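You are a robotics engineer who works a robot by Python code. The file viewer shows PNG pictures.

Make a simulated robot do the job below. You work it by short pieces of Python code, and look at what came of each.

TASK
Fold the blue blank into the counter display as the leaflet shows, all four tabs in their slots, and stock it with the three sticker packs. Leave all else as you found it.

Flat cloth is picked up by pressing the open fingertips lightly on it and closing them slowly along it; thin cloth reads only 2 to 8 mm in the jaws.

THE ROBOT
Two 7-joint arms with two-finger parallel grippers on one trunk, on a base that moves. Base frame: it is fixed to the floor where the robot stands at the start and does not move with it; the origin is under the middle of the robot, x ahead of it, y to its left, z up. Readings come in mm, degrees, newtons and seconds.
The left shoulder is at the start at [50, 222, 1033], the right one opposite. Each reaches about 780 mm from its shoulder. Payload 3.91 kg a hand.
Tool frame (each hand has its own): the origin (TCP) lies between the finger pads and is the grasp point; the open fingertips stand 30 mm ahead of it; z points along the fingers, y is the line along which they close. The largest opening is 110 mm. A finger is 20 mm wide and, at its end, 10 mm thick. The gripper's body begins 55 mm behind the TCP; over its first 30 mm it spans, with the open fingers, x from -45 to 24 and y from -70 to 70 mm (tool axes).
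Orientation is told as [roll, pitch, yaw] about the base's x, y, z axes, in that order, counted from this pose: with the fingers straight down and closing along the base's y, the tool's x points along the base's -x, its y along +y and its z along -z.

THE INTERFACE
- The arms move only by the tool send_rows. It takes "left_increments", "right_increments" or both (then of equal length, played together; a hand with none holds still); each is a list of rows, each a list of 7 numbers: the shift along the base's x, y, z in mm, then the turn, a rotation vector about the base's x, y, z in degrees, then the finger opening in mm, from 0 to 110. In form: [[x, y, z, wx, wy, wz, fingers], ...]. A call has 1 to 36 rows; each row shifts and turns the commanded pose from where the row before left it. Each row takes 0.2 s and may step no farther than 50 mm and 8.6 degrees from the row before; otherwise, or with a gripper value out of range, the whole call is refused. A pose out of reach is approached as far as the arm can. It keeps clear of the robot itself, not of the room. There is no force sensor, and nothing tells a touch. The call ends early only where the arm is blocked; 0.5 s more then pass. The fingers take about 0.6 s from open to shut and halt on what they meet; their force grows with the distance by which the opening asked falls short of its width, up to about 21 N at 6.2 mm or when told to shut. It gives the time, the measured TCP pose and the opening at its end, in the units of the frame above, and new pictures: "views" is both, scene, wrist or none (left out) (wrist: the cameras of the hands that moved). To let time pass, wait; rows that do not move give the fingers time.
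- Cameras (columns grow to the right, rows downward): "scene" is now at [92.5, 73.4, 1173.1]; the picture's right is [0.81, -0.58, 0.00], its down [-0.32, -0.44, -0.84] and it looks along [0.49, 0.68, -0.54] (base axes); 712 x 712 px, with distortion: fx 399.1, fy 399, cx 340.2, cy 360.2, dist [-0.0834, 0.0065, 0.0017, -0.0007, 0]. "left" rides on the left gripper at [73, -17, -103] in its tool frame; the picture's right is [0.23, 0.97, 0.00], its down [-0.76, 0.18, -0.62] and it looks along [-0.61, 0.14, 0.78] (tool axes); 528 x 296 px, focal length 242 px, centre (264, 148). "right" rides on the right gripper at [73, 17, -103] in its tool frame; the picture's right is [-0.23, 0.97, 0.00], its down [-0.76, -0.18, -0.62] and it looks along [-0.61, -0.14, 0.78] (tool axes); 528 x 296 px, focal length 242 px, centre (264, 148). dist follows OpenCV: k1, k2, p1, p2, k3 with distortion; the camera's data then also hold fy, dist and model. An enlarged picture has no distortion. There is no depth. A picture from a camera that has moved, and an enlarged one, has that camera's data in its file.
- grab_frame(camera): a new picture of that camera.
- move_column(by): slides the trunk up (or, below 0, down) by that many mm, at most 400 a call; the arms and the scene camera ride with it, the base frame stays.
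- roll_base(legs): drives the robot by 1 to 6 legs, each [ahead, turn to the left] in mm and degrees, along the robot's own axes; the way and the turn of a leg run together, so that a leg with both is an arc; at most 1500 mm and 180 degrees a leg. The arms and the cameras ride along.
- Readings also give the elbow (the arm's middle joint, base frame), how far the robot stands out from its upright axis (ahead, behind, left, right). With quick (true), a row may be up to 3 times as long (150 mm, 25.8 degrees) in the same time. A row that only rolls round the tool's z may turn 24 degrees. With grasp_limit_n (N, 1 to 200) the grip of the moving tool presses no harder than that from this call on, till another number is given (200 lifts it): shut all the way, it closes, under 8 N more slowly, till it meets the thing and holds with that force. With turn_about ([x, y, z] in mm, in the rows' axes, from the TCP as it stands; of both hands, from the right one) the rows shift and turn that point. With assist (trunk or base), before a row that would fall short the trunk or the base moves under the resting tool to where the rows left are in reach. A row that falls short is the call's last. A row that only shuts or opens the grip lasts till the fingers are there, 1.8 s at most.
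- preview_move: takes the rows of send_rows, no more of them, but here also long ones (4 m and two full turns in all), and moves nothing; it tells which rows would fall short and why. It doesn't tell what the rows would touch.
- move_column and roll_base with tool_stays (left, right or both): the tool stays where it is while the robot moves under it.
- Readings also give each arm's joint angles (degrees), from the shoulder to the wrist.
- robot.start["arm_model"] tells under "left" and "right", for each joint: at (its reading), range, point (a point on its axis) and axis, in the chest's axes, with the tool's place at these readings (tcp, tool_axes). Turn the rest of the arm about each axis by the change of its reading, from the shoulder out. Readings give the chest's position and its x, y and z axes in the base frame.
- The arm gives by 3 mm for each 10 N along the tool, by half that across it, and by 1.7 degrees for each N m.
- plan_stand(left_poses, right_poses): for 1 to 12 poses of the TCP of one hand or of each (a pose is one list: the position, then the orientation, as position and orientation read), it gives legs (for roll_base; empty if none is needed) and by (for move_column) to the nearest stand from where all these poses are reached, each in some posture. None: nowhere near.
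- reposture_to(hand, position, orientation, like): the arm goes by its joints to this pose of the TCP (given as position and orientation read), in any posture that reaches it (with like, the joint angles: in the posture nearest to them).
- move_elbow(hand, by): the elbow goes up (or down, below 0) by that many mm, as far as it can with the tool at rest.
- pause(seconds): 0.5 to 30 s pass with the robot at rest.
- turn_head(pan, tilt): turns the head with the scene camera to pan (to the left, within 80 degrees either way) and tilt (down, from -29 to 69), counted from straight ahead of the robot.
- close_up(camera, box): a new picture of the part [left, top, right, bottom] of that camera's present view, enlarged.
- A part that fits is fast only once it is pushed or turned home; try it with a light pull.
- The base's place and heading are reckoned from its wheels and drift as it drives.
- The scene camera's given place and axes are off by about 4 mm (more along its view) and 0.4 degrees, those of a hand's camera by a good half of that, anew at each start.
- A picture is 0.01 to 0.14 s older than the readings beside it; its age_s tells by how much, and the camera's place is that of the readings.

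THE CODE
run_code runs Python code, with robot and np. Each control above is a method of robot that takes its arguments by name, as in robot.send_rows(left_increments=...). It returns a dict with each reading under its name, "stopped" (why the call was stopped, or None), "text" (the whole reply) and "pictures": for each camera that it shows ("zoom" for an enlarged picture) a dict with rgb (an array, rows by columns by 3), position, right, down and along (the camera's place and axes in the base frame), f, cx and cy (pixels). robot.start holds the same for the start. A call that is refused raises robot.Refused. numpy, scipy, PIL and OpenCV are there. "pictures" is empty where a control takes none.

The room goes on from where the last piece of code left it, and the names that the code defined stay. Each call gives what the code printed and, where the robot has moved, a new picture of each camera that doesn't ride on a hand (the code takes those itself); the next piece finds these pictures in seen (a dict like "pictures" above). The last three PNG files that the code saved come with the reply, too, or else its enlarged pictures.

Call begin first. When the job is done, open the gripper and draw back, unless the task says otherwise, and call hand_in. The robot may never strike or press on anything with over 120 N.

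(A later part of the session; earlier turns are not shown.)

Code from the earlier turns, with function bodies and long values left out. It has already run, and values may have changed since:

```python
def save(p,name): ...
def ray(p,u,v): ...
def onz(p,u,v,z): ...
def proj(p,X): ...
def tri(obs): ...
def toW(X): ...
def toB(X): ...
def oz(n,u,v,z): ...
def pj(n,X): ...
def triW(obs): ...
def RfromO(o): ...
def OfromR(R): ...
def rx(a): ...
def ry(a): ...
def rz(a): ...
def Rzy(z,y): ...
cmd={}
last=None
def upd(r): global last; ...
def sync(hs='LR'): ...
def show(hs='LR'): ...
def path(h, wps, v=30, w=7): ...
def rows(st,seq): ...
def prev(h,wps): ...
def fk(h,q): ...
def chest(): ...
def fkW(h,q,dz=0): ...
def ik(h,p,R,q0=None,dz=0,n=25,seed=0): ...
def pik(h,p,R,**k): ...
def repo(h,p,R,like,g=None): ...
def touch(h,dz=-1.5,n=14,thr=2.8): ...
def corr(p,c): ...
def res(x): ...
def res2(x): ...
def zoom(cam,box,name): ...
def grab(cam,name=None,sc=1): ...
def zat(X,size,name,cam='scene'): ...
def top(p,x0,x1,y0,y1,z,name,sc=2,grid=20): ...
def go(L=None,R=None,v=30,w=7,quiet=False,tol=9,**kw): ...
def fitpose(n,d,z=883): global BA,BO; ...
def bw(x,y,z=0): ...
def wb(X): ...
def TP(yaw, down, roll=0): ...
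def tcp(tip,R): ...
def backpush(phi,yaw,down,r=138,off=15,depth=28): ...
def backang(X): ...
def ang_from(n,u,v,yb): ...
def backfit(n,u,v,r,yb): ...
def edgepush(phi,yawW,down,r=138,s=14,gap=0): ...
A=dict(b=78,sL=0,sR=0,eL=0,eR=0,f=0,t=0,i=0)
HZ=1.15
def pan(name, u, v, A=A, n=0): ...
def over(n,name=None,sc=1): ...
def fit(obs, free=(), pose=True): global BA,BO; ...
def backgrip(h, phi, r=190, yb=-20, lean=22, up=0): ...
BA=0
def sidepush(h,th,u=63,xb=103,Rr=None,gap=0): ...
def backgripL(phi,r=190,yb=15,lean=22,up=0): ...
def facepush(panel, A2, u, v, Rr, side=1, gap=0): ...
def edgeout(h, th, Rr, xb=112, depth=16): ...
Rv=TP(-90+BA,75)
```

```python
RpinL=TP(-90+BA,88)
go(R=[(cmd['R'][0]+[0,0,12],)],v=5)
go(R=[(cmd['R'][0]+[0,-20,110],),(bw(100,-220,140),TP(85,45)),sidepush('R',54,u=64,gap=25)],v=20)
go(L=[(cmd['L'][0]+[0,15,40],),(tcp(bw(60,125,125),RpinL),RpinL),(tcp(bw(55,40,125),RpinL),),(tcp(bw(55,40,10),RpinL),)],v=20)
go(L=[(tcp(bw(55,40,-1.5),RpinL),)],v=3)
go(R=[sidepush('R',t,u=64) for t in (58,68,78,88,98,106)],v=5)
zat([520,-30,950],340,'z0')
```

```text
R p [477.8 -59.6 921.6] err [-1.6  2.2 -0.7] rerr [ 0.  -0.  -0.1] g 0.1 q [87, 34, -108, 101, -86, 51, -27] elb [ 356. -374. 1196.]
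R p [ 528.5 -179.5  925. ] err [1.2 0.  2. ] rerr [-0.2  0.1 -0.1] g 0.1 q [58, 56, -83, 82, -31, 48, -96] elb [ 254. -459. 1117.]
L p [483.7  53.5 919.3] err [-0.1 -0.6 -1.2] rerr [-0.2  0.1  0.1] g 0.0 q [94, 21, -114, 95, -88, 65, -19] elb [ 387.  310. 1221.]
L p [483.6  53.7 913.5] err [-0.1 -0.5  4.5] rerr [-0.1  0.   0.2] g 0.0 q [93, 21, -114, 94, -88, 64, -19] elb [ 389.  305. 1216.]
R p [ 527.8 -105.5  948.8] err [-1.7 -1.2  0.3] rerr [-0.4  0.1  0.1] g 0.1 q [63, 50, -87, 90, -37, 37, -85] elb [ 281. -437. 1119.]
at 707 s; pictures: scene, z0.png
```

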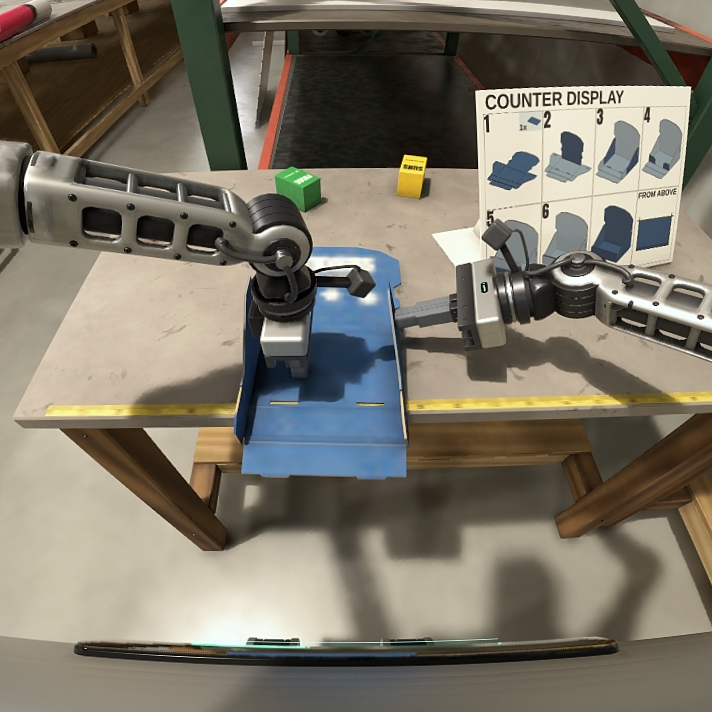

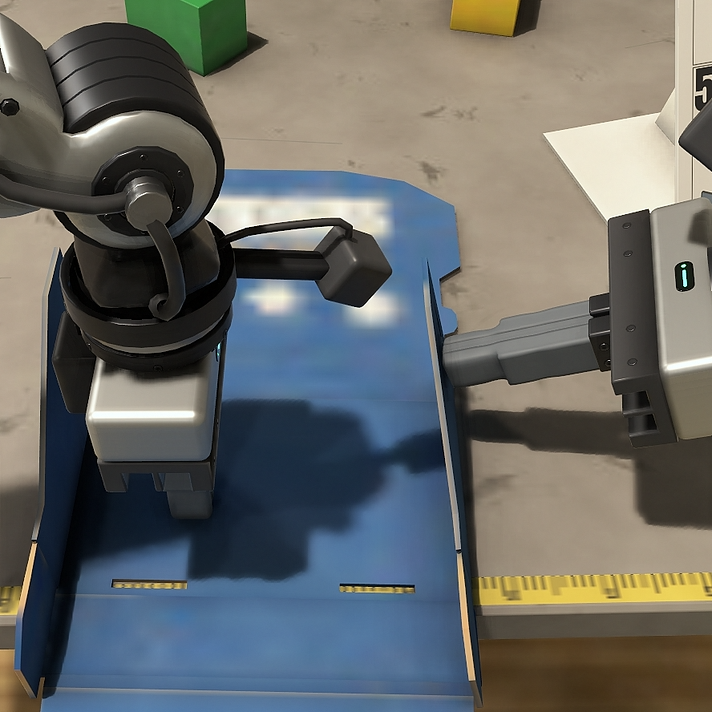

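```python
fit([('z0','fl',7.3,55.7,149,584),('z0','fl',7.3,-55.7,377,589),('z0','b',170,-113,454,205),('z0','sR',94,145.5,424,262),('z0','sR',42,3,455,551)],['b','sR'])
d=111.5-A['sR']
go(R=[sidepush('R',min(106+d,113),u=64)],v=2)
upd(robot.pause(seconds=15)); show()
zat([520,-30,950],340,'z0')
go(R=[sidepush('R',t,u=64) for t in (104,94,84,74)],v=5)
upd(robot.pause(seconds=2))
zat([520,-30,950],340,'z1')
```

```text
BO [426.9  15.7 880.5] BA -1.8 {'b': 0.8, 'sL': 80.5, 'sR': 104.2, 'eL': 0, 'eR': 0, 'f': 0, 't': 0, 'i': 0} res [-0.1  0.2 -0.2 -0.   0.3  0.  -0.5 -1.6  0.5  1. ]
R p [529.6 -97.6 950.8] err [ 0.1 -3.7  0.1] rerr [-0.3 -0.  -0.3] g 0.1 q [64, 49, -88, 90, -38, 36, -84] elb [ 287. -436. 1124.]
L p [484.9  54.  913.3] err [ 1.1 -0.2  4.3] rerr [ 0.1 -0.1  0.1] g 0.0 q [93, 20, -115, 94, -88, 64, -19] elb [ 390.  305. 1218.]
R p [529.5 -97.  951.2] err [ 0.  -3.1  0.5] rerr [-0.3 -0.  -0.3] g 0.1 q [64, 49, -88, 90, -38, 35, -84] elb [ 287. -436. 1124.]
R p [ 526.1 -138.7  948.9] err [-1.7  0.   1.1] rerr [-0.2  0.1 -0.2] g 0.1 q [62, 54, -86, 89, -34, 41, -89] elb [ 268. -454. 1128.]
at 728 s; pictures: scene, z0.png, z1.png
```

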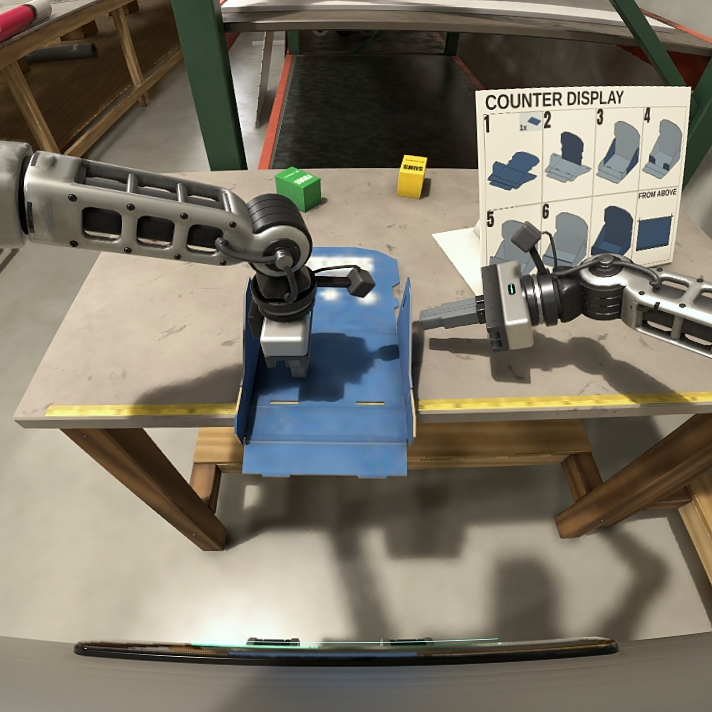

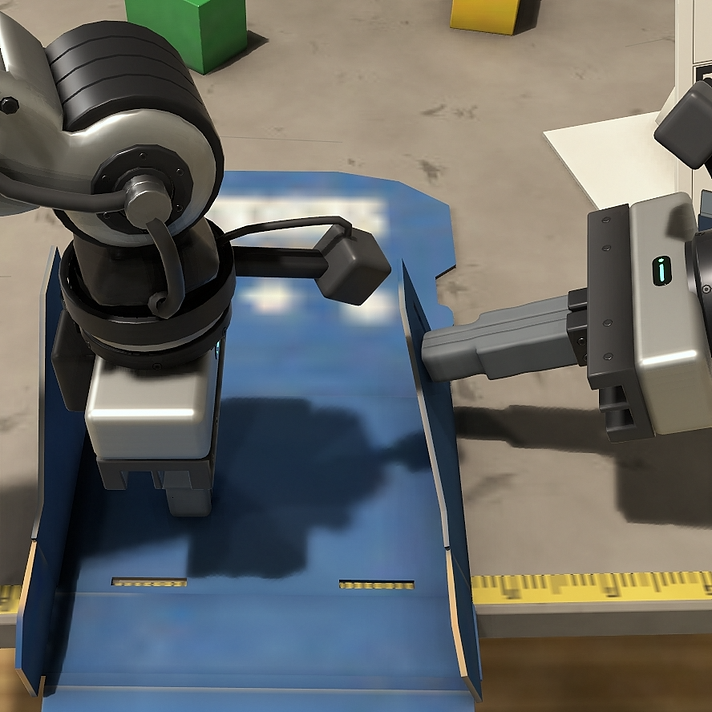

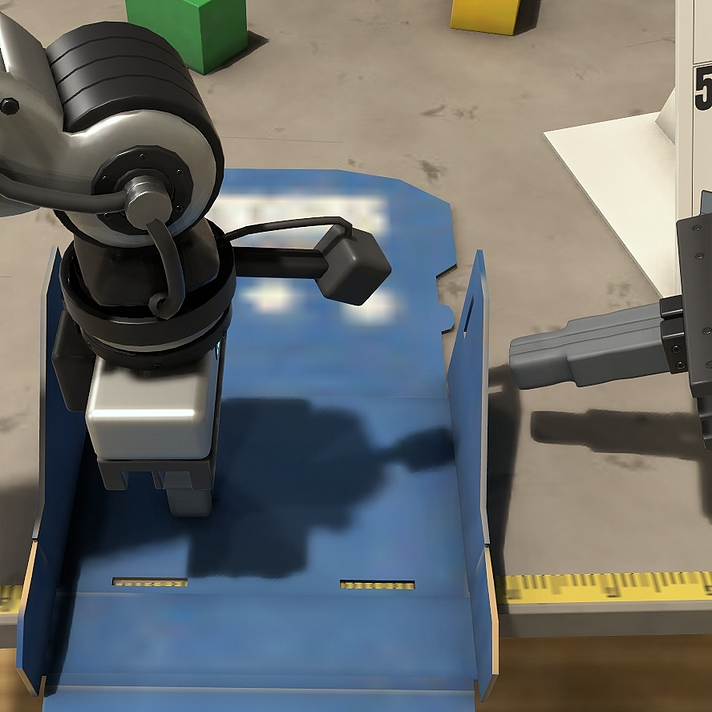

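```python
fit([('z1','fl',7.3,55.7,150,582),('z1','fl',7.3,-55.7,377,584),('z1','b',170,-113,450,203),('z1','sR',94,145.5,477,250),('z1','sR',42,3,485,545)],['b','sR'])
A['sL']=87
def sidegrip(h,th,xb=85,u=62,up=0,tilt=0):
    A2=dict(A);A2['s'+h]=th
    C=bw(*pan('s'+h,u,xb,A2)); ud=bw(*pan('s'+h,u+1,xb,A2))-C; xd=rz(BA)@np.array([1.,0,0])
    t=np.radians(tilt); z=-ud*np.cos(t)+xd*np.sin(t); x=-xd*np.cos(t)-ud*np.sin(t)
    return (C-up*z,np.stack([x,np.cross(z,x),z],1))
go(L=[(cmd['L'][0]+[0,0,12],)],v=5)
go(L=[(cmd['L'][0]+[0,0,130],),(cmd['L'][0]+[20,90,130],)],v=25)
wr=[(cmd['R'][0]+[0,-30,60],),sidegrip('R',A['sR'],up=75)+(30,),sidegrip('R',A['sR'])]
prev('R',wr); go(R=wr[:2],v=20); go(R=wr[2:],v=12)
zat([520,-30,950],340,'z1')
```

```text
BO [428.8  15.2 880.5] BA -1.17 {'b': 0.4, 'sL': 80.5, 'sR': 87.0, 'eL': 0, 'eR': 0, 'f': 0, 't': 0, 'i': 0} res [ 0.1 -0.3  0.2 -0.1 -0.2 -0.   0.1  0.1 -0.2  0.3]
L p [482.7  51.8 919.5] err [-1.  -2.3 -1.5] rerr [-0.3  0.   0.2] g 0.0 q [94, 21, -114, 95, -88, 65, -19] elb [ 389.  310. 1223.]
L p [ 504.5  145.  1050.4] err [ 0.7  0.9 -0.6] rerr [-0.3  0.   0.2] g 0.0 q [107, 38, -107, 100, -76, 80, -32] elb [ 343.  388. 1277.]
R every row is in reach
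R p [ 510.3  -94.8 1020.1] err [-1.2 -0.1  1.6] rerr [-0.1  0.1 -0.1] g 30.2 q [96, 30, -99, 94, -84, 81, -115] elb [ 365. -354. 1240.]
R p [511.2 -90.6 945.4] err [-0.4  0.2  1.8] rerr [ 0.2  0.2 -0.1] g 30.2 q [89, 27, -104, 92, -90, 73, -115] elb [ 373. -347. 1203.]
at 738 s; pictures: scene, z1.png
```

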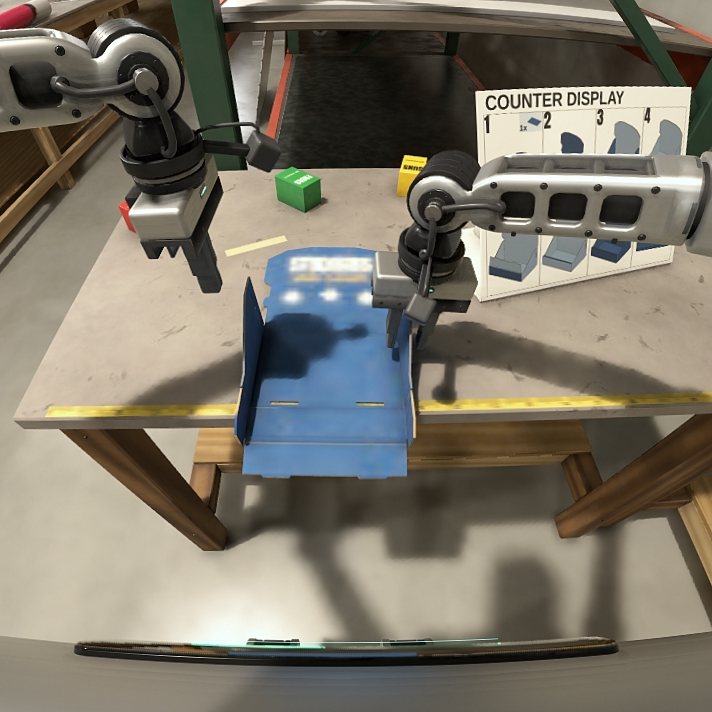

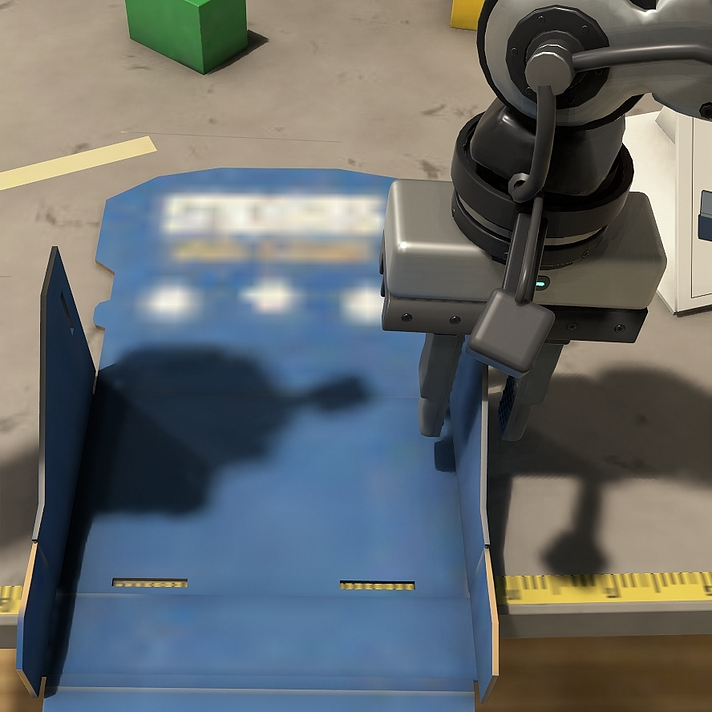

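```python
cmd['R'][0]=cmd['R'][0]+[-0.8,0,1.5]
go(R=[sidegrip('R',A['sR'],xb=78,u=58,tilt=25)+(14,)],v=8,w=4)
go(R=[(None,None,0)]);go(R=[(None,None,0)])
go(R=[sidegrip('R',80,xb=78,u=58,tilt=25)],v=3,w=2); A['sR']=80
Rv=TP(-90+BA,75)
go(L=[(tcp(bw(110,80,125),Rv),Rv),(tcp(bw(110,80,80),Rv),),edgeout('L',92,Rv)],v=20)
go(L=[edgeout('L',79,Rv)],v=4)
go(L=[edgeout('L',92,Rv)],v=6)
go(L=[(cmd['L'][0]+[0,0,50],),(cmd['L'][0]+[40,110,70],TP(-75,50))],v=20)
zat([520,15,950],400,'z1')
```

```text
R p [503.8 -90.7 940.2] err [-0.8 -0.3  0.6] rerr [-0.1 -0.2 -0.1] g 14.0 q [90, 31, -111, 112, -125, 66, -87] elb [ 363. -363. 1210.]
R p [503.8 -90.7 940.2] err [-0.8 -0.3  0.6] rerr [-0.1 -0.2 -0.1] g 2.7 q [90, 31, -111, 112, -125, 67, -87] elb [ 363. -363. 1210.]
R p [503.8 -90.8 940.2] err [-0.8 -0.3  0.6] rerr [-0.1 -0.2 -0.1] g 2.7 q [90, 31, -111, 112, -125, 67, -87] elb [ 363. -363. 1210.]
R p [503.3 -97.5 938.7] err [-1.2  0.  -0.1] rerr [ 0.1 -0.2  0.1] g 2.7 q [89, 37, -110, 114, -126, 60, -87] elb [ 346. -389. 1201.]
L p [541.5 103.1 993.4] err [-1.1 -0.2  1.7] rerr [ 0.2 -0.  -0. ] g 0.0 q [94, 34, -104, 89, -76, 67, -40] elb [ 362.  370. 1229.]
L p [543.2 123.8 990.5] err [ 0.1 -0.8  0.2] rerr [ 0.2 -0.  -0. ] g 0.0 q [94, 37, -104, 89, -76, 67, -42] elb [ 353.  383. 1228.]
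L p [541.7 102.6 992.9] err [-0.9 -0.7  1.2] rerr [ 0.1 -0.1 -0. ] g 0.0 q [94, 34, -104, 88, -76, 66, -40] elb [ 366.  371. 1230.]
L p [ 582.2  212.7 1063. ] err [-0.4 -0.7  1.3] rerr [-0.3 -0.1  0.2] g 0.0 q [89, 56, -91, 85, -59, 62, -54] elb [ 285.  454. 1214.]
at 750 s; pictures: scene, z1.png
```

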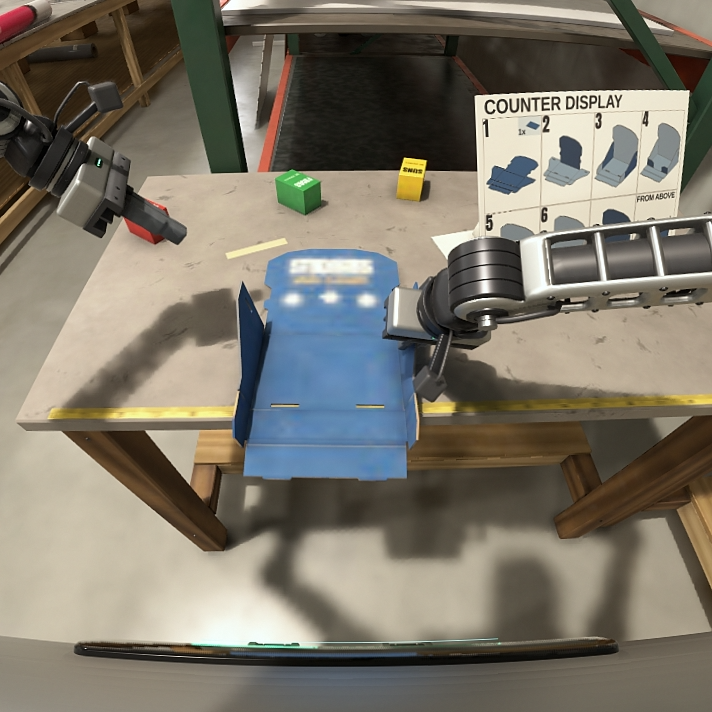

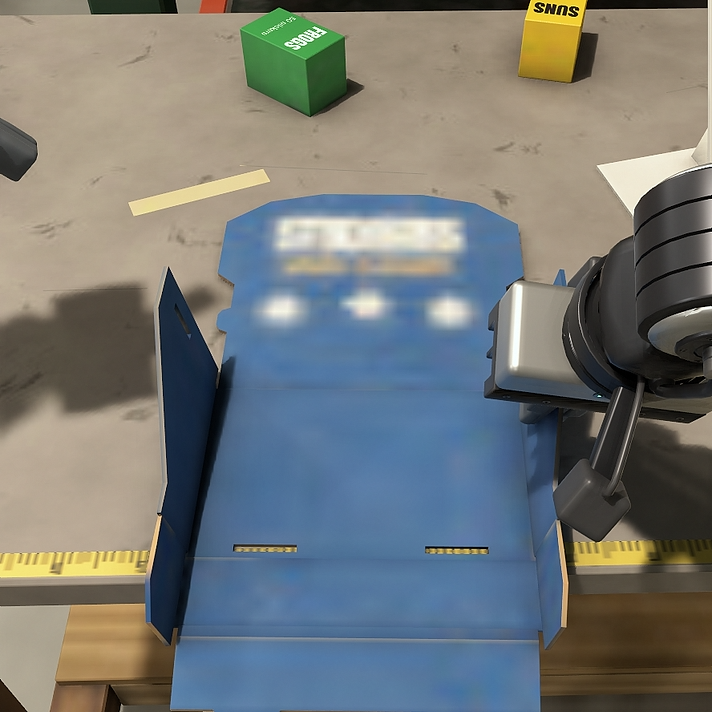

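```python
fit([('z1','fl',7.3,55.7,265,548),('z1','fl',7.3,-55.7,457,551),('z1','b',170,113,227,221),('z1','b',170,-113,517,224),('z1','sL',94,145.5,167,266),('z1','sR',94,145.5,562,269),('z1','sR',42,3,560,518)],['b','sL','sR'])
GR=[cmd['R'][0].copy(),cmd['R'][1].copy()]
def pitched(G,a,xp=-9):
    c=bw(xp,0,0); Q=rz(BA)@ry(-a)@rz(-BA); return (c+Q@(G[0]-c),Q@G[1])
R1=TP(-66,26)
wl=[(tcp(bw(262,150,60),R1),R1),(tcp(bw(265,135,17),R1),R1)]
prev('L',wl); go(L=wl,v=20)
go(R=[pitched(GR,7),pitched(GR,14)],v=5,w=2)
upd(robot.pause(seconds=0.5))
zat([600,60,930],420,'z1'); grab('left','l',2)
```

```text
BO [428.5  14.8 880.5] BA -1.0 {'b': 1.1, 'sL': 79.3, 'sR': 78.8, 'eL': 0, 'eR': 0, 'f': 0, 't': 0, 'i': 0} res [ 0.3 -0.1 -0.  -1.   0.   0.6  0.2 -0.6  0.1  0.9  0.4  0.5 -1.   0.1]
L every row is in reach
L p [684.3 168.3 913.4] err [-0.6 -1.4  2.7] rerr [-0.2  0.2  0.2] g 0.0 q [62, 30, -74, 39, -36, 53, -93] elb [ 342.  353. 1090.]
R p [486.4 -98.9 957.1] err [-1.4 -1.7 -1. ] rerr [0.  0.1 0.1] g 2.7 q [87, 39, -111, 125, -148, 67, -75] elb [ 339. -399. 1194.]
at 755 s; pictures: scene, z1.png, l.png
```

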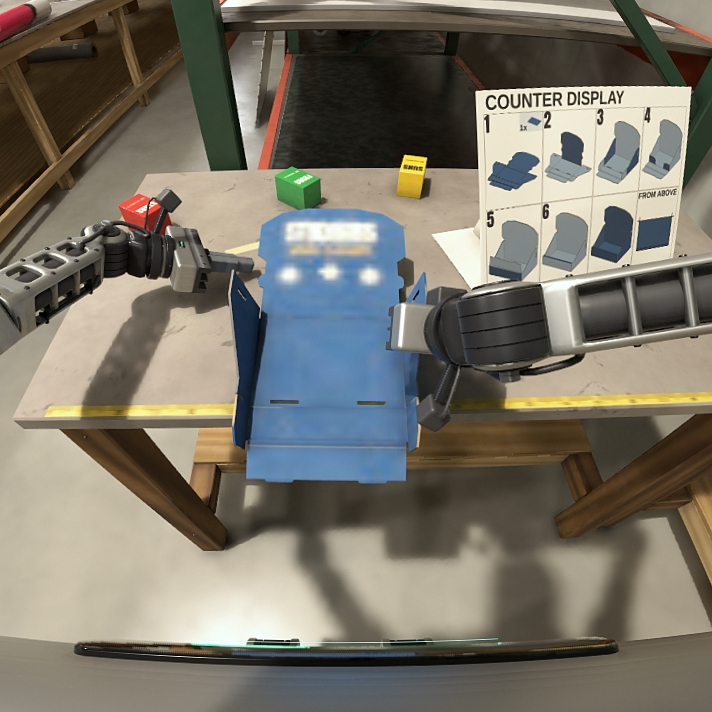

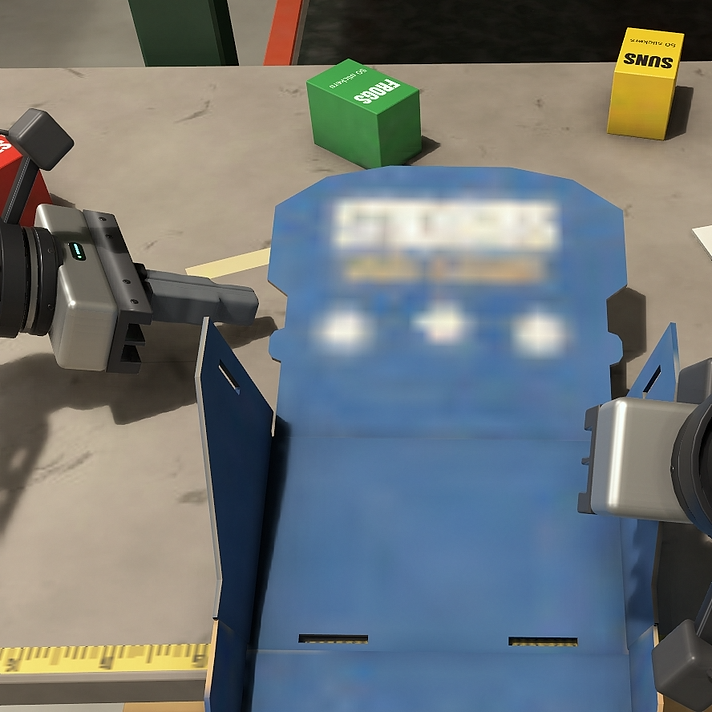

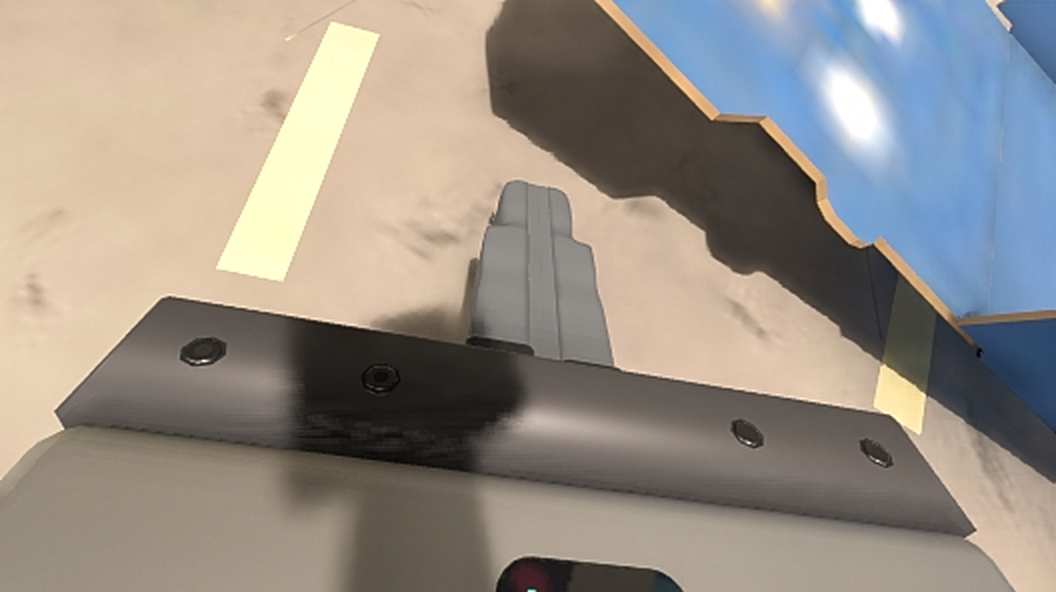

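```python
X,e=triW([('z1',267,278),('l',715/2,116/2)]);print(wb(X),e)
assert wb(X)[2]>45
pe=edgepush(17,-66,26,s=17); print(wb(pe[0]+30*pe[1][:,2]))
go(L=[pe],v=8)
go(R=[pitched(GR,7),pitched(GR,0),(GR[0]+[0,0,-1],GR[1])],v=5,w=2)
zat([600,60,930],420,'z0')
wl=[edgepush(a,y,d,s=15) for a,y,d in [(25,-68,23),(35,-72,20),(45,-76,17),(55,-80,15),(62,-83,15)]]
prev('L',wl); go(L=wl,v=8,w=4)
zat([560,15,950],420,'z1'); grab('left','l',2); show('R')
```

```text
[235.5 112.1  65.1] [0.5, 0.5]
[275.8 106.5  24.7]
L p [694.3 141.3 919.8] err [-0.8  0.2  1.5] rerr [-0.1  0.2  0.4] g 0.0 q [63, 26, -74, 38, -38, 51, -91] elb [ 352.  332. 1092.]
R p [503.6 -98.6 939.7] err [-0.9 -1.1  1.9] rerr [-0.  -0.2 -0. ] g 2.7 q [89, 37, -110, 114, -126, 60, -88] elb [ 348. -389. 1203.]
L every row is in reach
L p [631.6 140.6 997.2] err [-2.1 -1.5 -0.8] rerr [-0.1 -0.1  0.1] g 0.0 q [62, 36, -68, 53, -33, 66, -94] elb [ 332.  378. 1100.]
R p [503.1 -98.3 939.7] err [-1.4 -0.8  1.9] rerr [ 0.1 -0.2  0.2] g 2.7 q [89, 37, -110, 114, -126, 60, -88] elb [ 344. -390. 1200.]
at 762 s; pictures: scene, z0.png, z1.png, l.png
```

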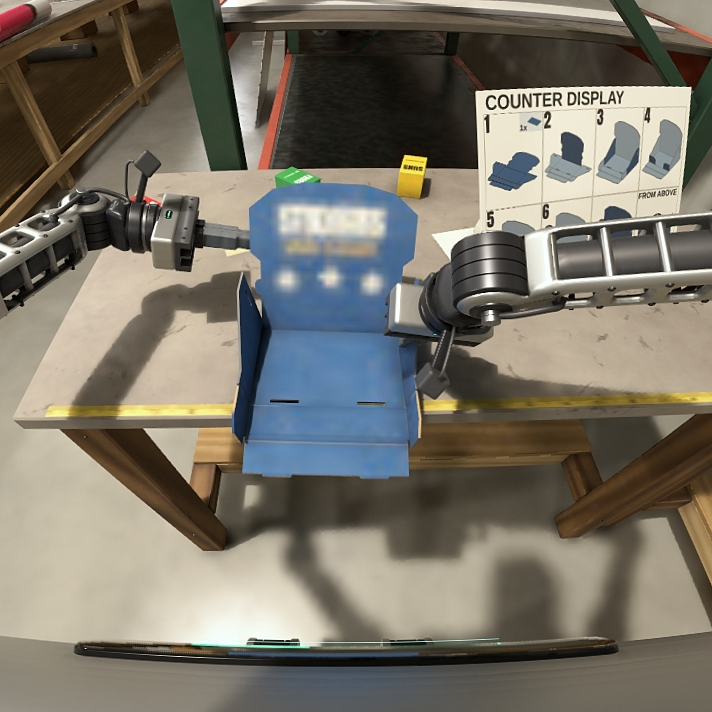

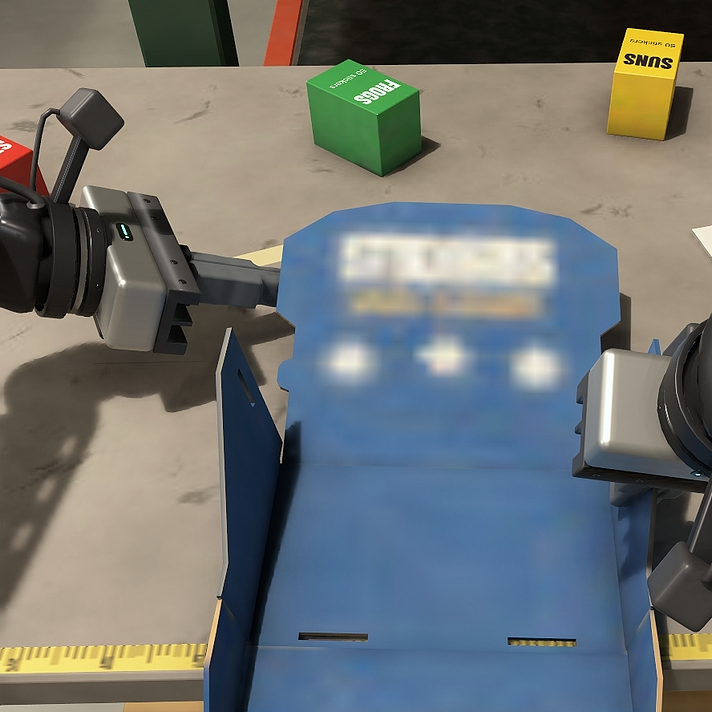

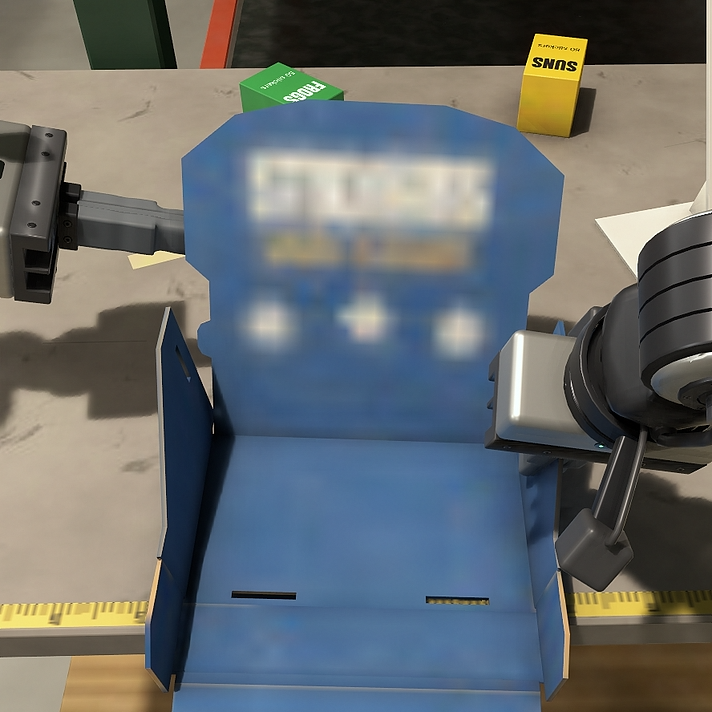

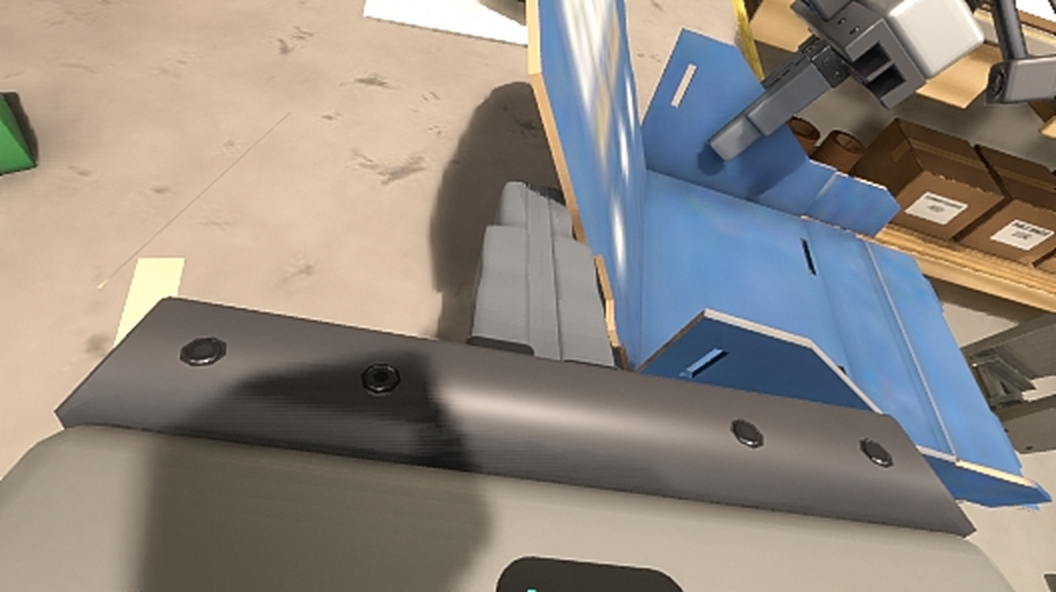

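```python
go(L=[edgepush(67,-85,15,s=15,r=134),edgepush(72,-86,15,s=15,r=130)],v=5,w=4)
zat([560,15,950],320,'z1'); grab('left','l',2); grab('right','r',2)
```

```text
L p [ 609.1  140.7 1000.7] err [-1.  -1.5  0.7] rerr [-0.3 -0.1  0.2] g 0.0 q [61, 39, -68, 60, -33, 66, -94] elb [ 319.  397. 1101.]
at 764 s; pictures: scene, z1.png, l.png, r.png
```

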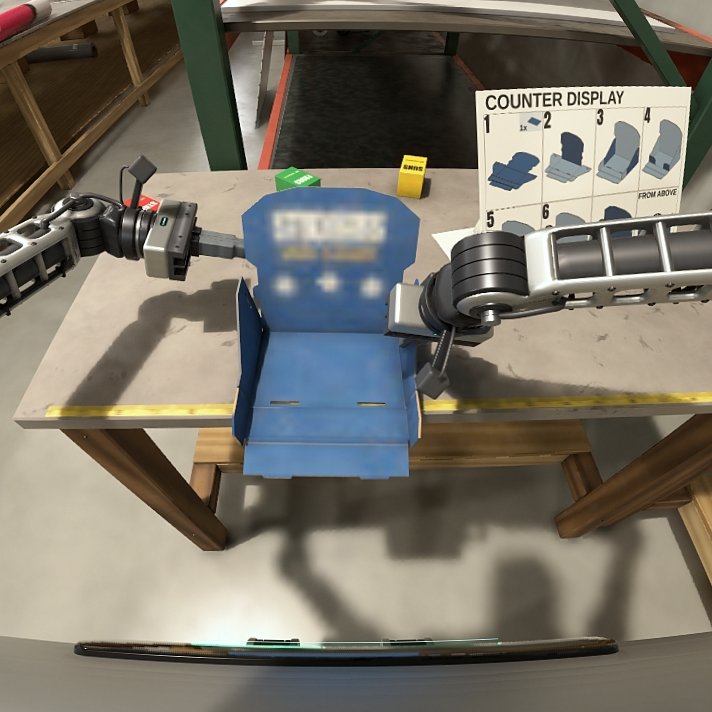

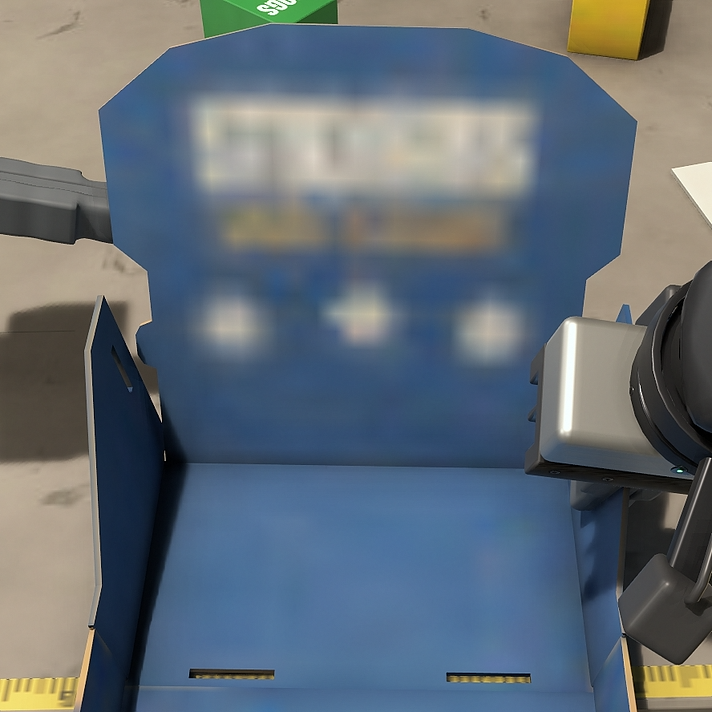

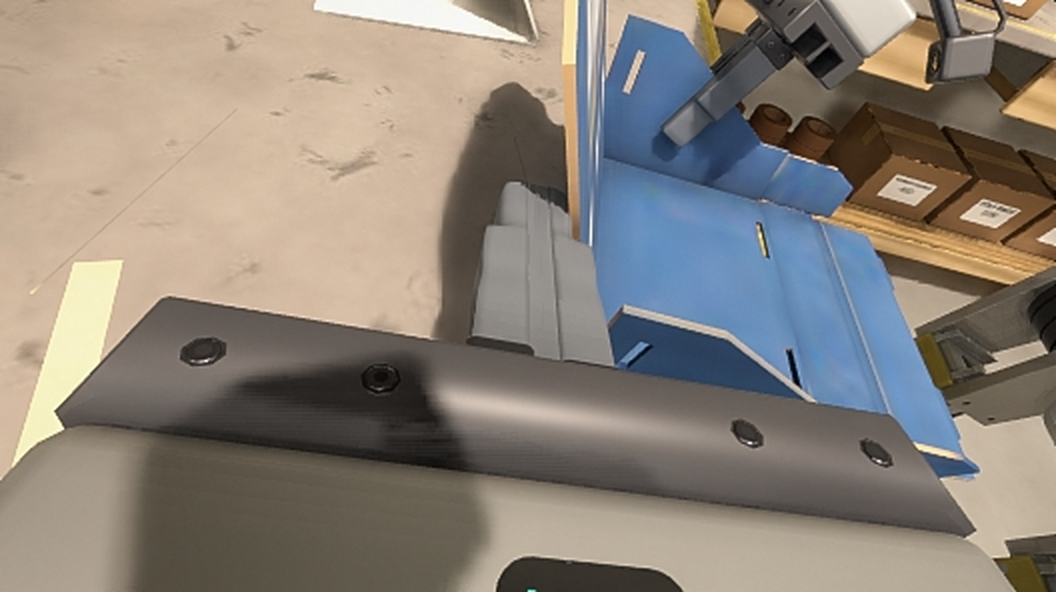

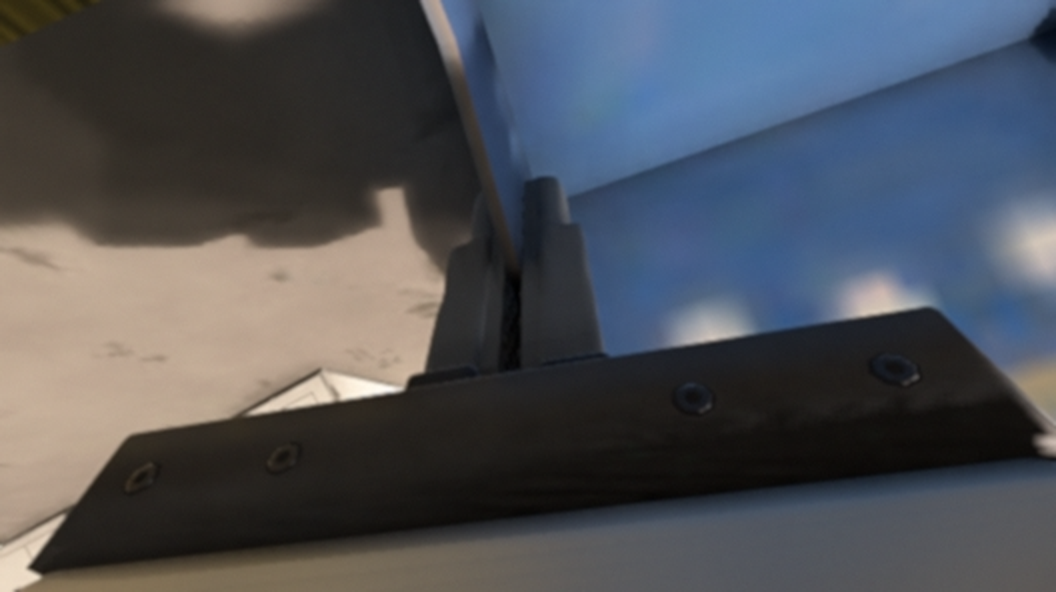

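```python
go(L=[edgepush(77,-88,15,s=15,r=129),edgepush(83,-90,15,s=15,r=129)],v=3,w=4)
zat([560,15,950],320,'z0'); show('R')
go(L=[edgepush(89,-91,15,s=15,r=129),edgepush(96,-92,15,s=15,r=130)],v=3,w=4)
upd(robot.pause(seconds=8))
zat([560,15,950],320,'z1'); grab('left','l',2)
```

```text
L p [ 587.2  140.3 1004.6] err [ 0.3 -1.6  0. ] rerr [-0.1  0.2  0.2] g 0.0 q [62, 42, -71, 64, -31, 68, -94] elb [ 314.  406. 1107.]
R p [504.  -98.4 939.1] err [-0.4 -0.9  1.3] rerr [ 0.2 -0.2  0.4] g 2.7 q [89, 37, -109, 114, -126, 60, -88] elb [ 346. -389. 1199.]
L p [ 558.   136.  1025.3] err [ 0.  -1.5  1.8] rerr [ 0.1 -0.   0.6] g 0.0 q [62, 47, -70, 75, -31, 65, -90] elb [ 298.  428. 1112.]
at 777 s; pictures: scene, z0.png, z1.png, l.png
```

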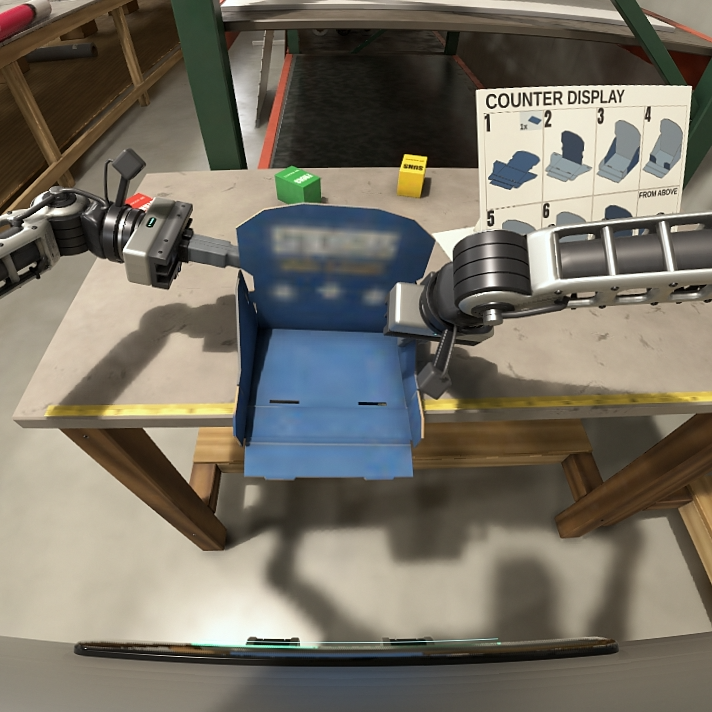

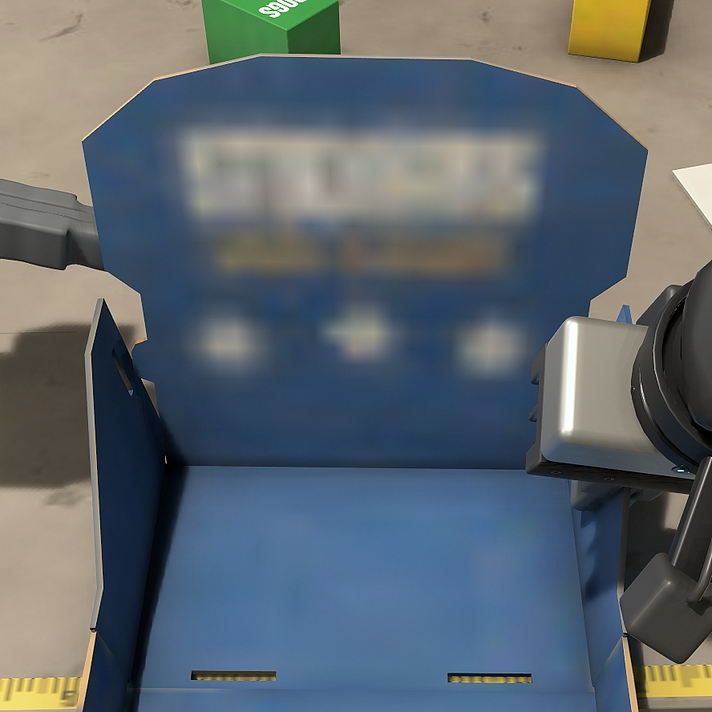

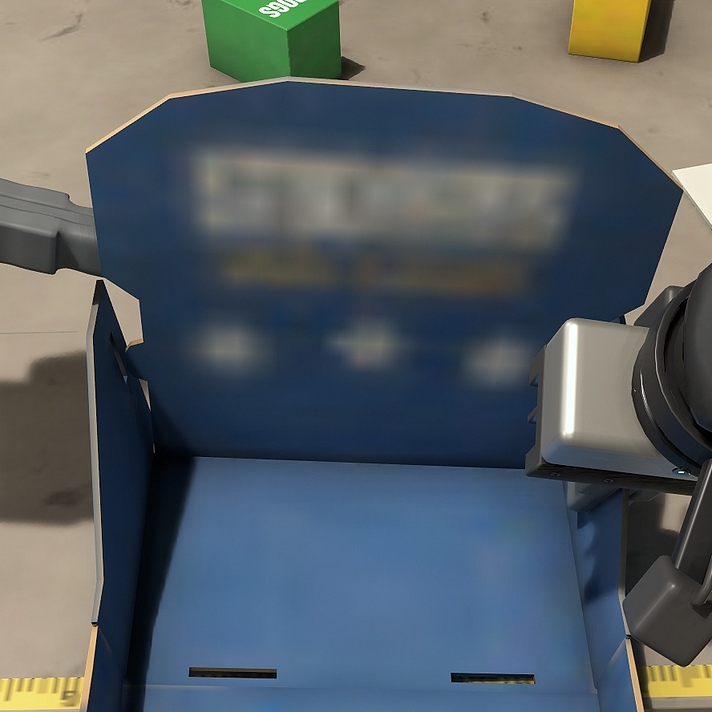

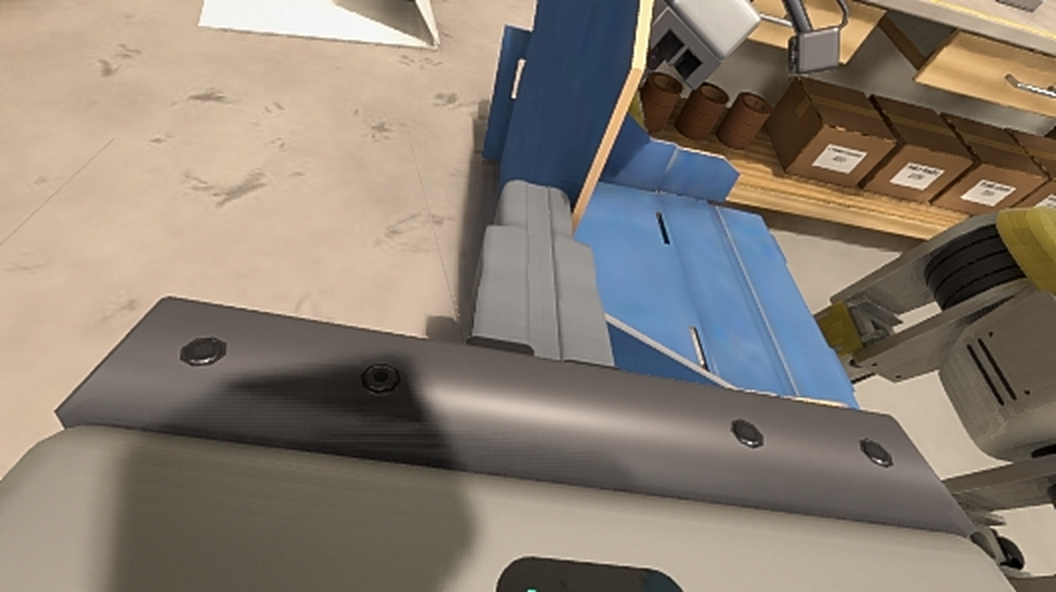

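```python
go(L=[(cmd['L'][0]+[0,0,-19],)],v=4)
go(L=[edgepush(85,-90,15,s=13,r=127),edgepush(76,-88,15,s=12,r=127),edgepush(68,-85,15,s=10,r=127),edgepush(68,-85,15,s=-20,r=127,gap=4)],v=5,w=4)
go(L=[(cmd['L'][0]+[-20,60,10],)])
go(R=[(None,None,24)])
go(R=[sidegrip('R',80,xb=78,u=58,tilt=25,up=80)],v=15)
go(R=[([470,-190,1120],TP(90,68),36)],v=25)
upd(robot.pause(seconds=0.5))
zat([540,15,960],380,'z1')
```

```text
L p [ 557.3  135.6 1004.8] err [-0.7 -1.9  0.3] rerr [-0.2 -0.   0.2] g 0.0 q [59, 46, -70, 72, -31, 66, -93] elb [ 298.  422. 1107.]
L p [ 616.7  174.5 1003.7] err [-1.1 -2.   2.1] rerr [-0.1 -0.1 -0. ] g 0.0 q [62, 40, -68, 54, -32, 71, -95] elb [ 319.  399. 1105.]
L p [ 596.   234.9 1013.2] err [-1.8 -1.6  1.6] rerr [-0.1 -0.1 -0. ] g 0.0 q [62, 48, -68, 56, -28, 77, -97] elb [ 296.  429. 1116.]
R p [504.7 -97.2 936.6] err [ 0.3  0.3 -1.2] rerr [0.  0.2 0.1] g 23.8 q [89, 37, -110, 114, -126, 60, -88] elb [ 348. -391. 1199.]
R p [ 468.5 -109.8 1010. ] err [-2.1 -0.1 -0.2] rerr [ 0.   0.2 -0.1] g 23.8 q [97, 43, -106, 126, -118, 67, -88] elb [ 328. -413. 1239.]
R p [ 469.1 -190.4 1118.6] err [-0.9 -0.4 -1.4] rerr [-0.1  0.1  0. ] g 35.7 q [102, 58, -90, 107, -67, 80, -41] elb [ 270. -464. 1257.]
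at 791 s; pictures: scene, z1.png
```

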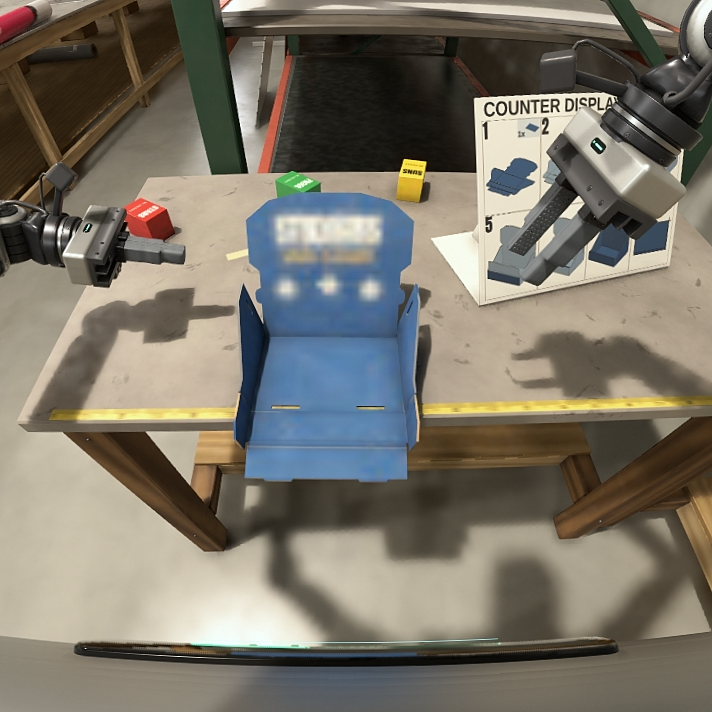

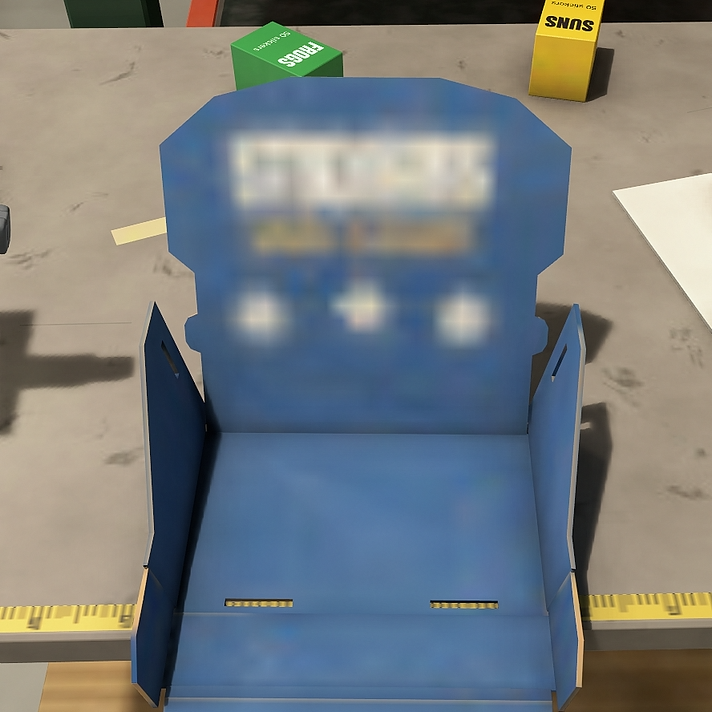

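```python
A['b']=72
fit([('z1','fl',7.3,55.7,259,603),('z1','fl',7.3,-55.7,464,605),('z1','b',170,113,160,147),('z1','b',170,-113,571,148),('z1','sL',94,145.5,154,302),('z1','sR',94,145.5,575,304),('z1','sR',42,3,571,570),('z1','sL',42,3,149,567)],['b','sL','sR'])
def backgripI(h,phi,r=190,yb=15,lean=30,up=0):
    p_,R_=backgrip(h,phi,r,yb*(1 if h=='L' else -1),lean,up); return (p_,R_@rz(180))
wr=[backgripI('R',A['b'],up=55)+(36,),backgripI('R',A['b'])]
for w_ in wr: pik('R',*w_[:2],q0=last['right_joint angles'])
prev('R',wr)
```

```text
BO [427.5  14.1 880.5] BA -0.98 {'b': 62.7, 'sL': 79.5, 'sR': 79.7, 'eL': 0, 'eR': 0, 'f': 0, 't': 0, 'i': 0} res [ 0.2 -0.   0.2 -0.3 -0.8 -1.6  0.7 -1.1  0.3  0.3 -0.2  0.4  0.2  0.7
 -0.5  0.7]
R none
R none
R right hand would fall short: row 2, 3 (row 2: the arm is stretched; short by 55.0 mm and 6.0 degrees; no clear posture reaches the last pose from here; it does with the base 100.0 mm ahead and 0.0 to the left; it does with the tool turned by [19.0, -14.0, -19.0] degrees about the base axes; with assist the robot looks for a place from which the rows are in reach)
at 791 s; pictures: scene
```

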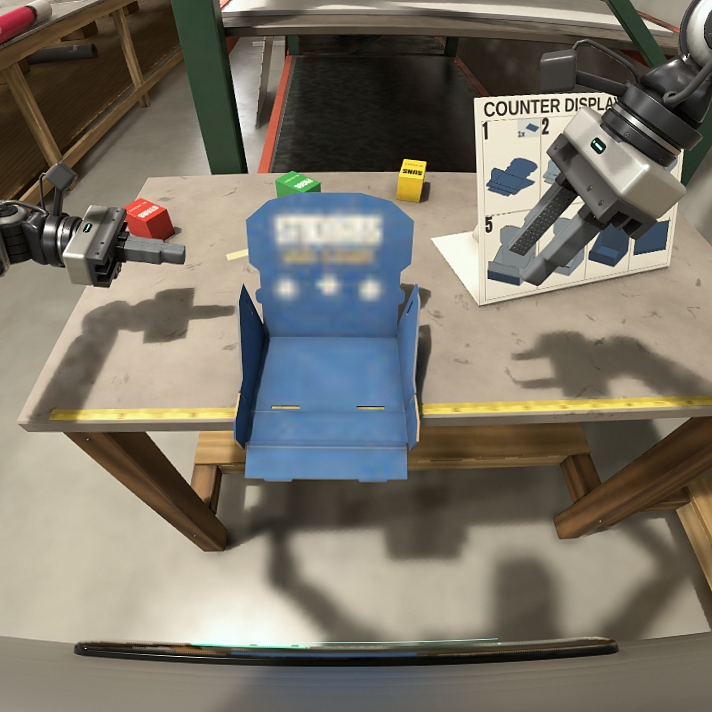

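```python
def hg(phi,up=0): return backgripI('L',phi,r=152,yb=98,lean=66,up=up)
wl=[hg(A['b'],up=60)+(30,),hg(A['b'])]
for w_ in wl: pik('L',*w_[:2],q0=last['left_joint angles'])
prev('L',wl+[hg(90)])
go(L=wl[:1],v=15); go(L=wl[1:],v=10)
grab('left','l',2)
```

```text
L none
L margin 19 [74, 17, -79, 21, -34, 93, -74] elb [ 385.  286. 1147.]
L left hand would fall short: row 2 (row 2: the arm is stretched; short by 11.0 mm and 4.0 degrees; another posture of the arm reaches the last pose; with assist the robot looks for a place from which the rows are in reach)
STOPPED None ['left hand out of reach, approached as far as the arm can: row 6 (row 6: the arm is stretched; short by 12.0 mm and 4.0 degrees)']
t: 792.3
left_position: [443.1, 678.0, 1035.4]
left_orientation: [48.7, 58.0, 151.2]
left_gripper_width: 29.9
left_joint angles: [76.9, 16.8, -73.5, 8.5, -38.4, 102.6, -81.3]
left_elbow: [174.7, 712.5, 1157.9]
left hand out of reach, approached as far as the arm can: row 6 (row 6: the arm is stretched; short by 12.0 mm and 4.0 degrees)
right_position: [394.7, 282.4, 1118.3]
right_orientation: [-0.1, 21.8, -72.3]
right_gripper_width: 35.7
right_joint angles: [101.7, 57.9, -90.3, 107.3, -67.0, 80.7, -41.0]
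right_elbow: [288.0, -40.9, 1256.2]
left joints allow a turn about the tool's z of: [90.0, -250.0]
trunk travel left (down, up): [-460.0, 22.0]
robot x, y, heading: [-63.6, 338.2, 17.0]
stands out: [666.0, 293.0, 398.0, 526.0]
chest position: [-62.5, 337.7, 1220.1]
chest axes: [[0.9561, 0.2932, 0.0], [-0.2932, 0.9561, 0.0001], [0.0, -0.0002, 1.0]]
head pan, tilt: [0.0, 52.0]
L p [ 634.3  172.2 1035.4] err [-7.  9. -3.] rerr [-1.5 -3.8  1.4] g 29.9 q [77, 17, -74, 8, -38, 103, -81] elb [ 389.  286. 1158.]
Traceback (most recent call last):
  File "code93", line 6, in <module>
    go(L=wl[:1],v=15); go(L=wl[1:],v=10)
    ~~^^^^^^^^^^^^^^^
  File "code31", line 15, in go
    print('STOPPED',r['stopped'],extra); print(r['text']); show(''.join(S)); sync(''.join(S)); raise RuntimeError('stopped')
                                                                                               ^^^^^^^^^^^^^^^^^^^^^^^^^^^^^
RuntimeError: stopped
at 792 s; pictures: scene
```

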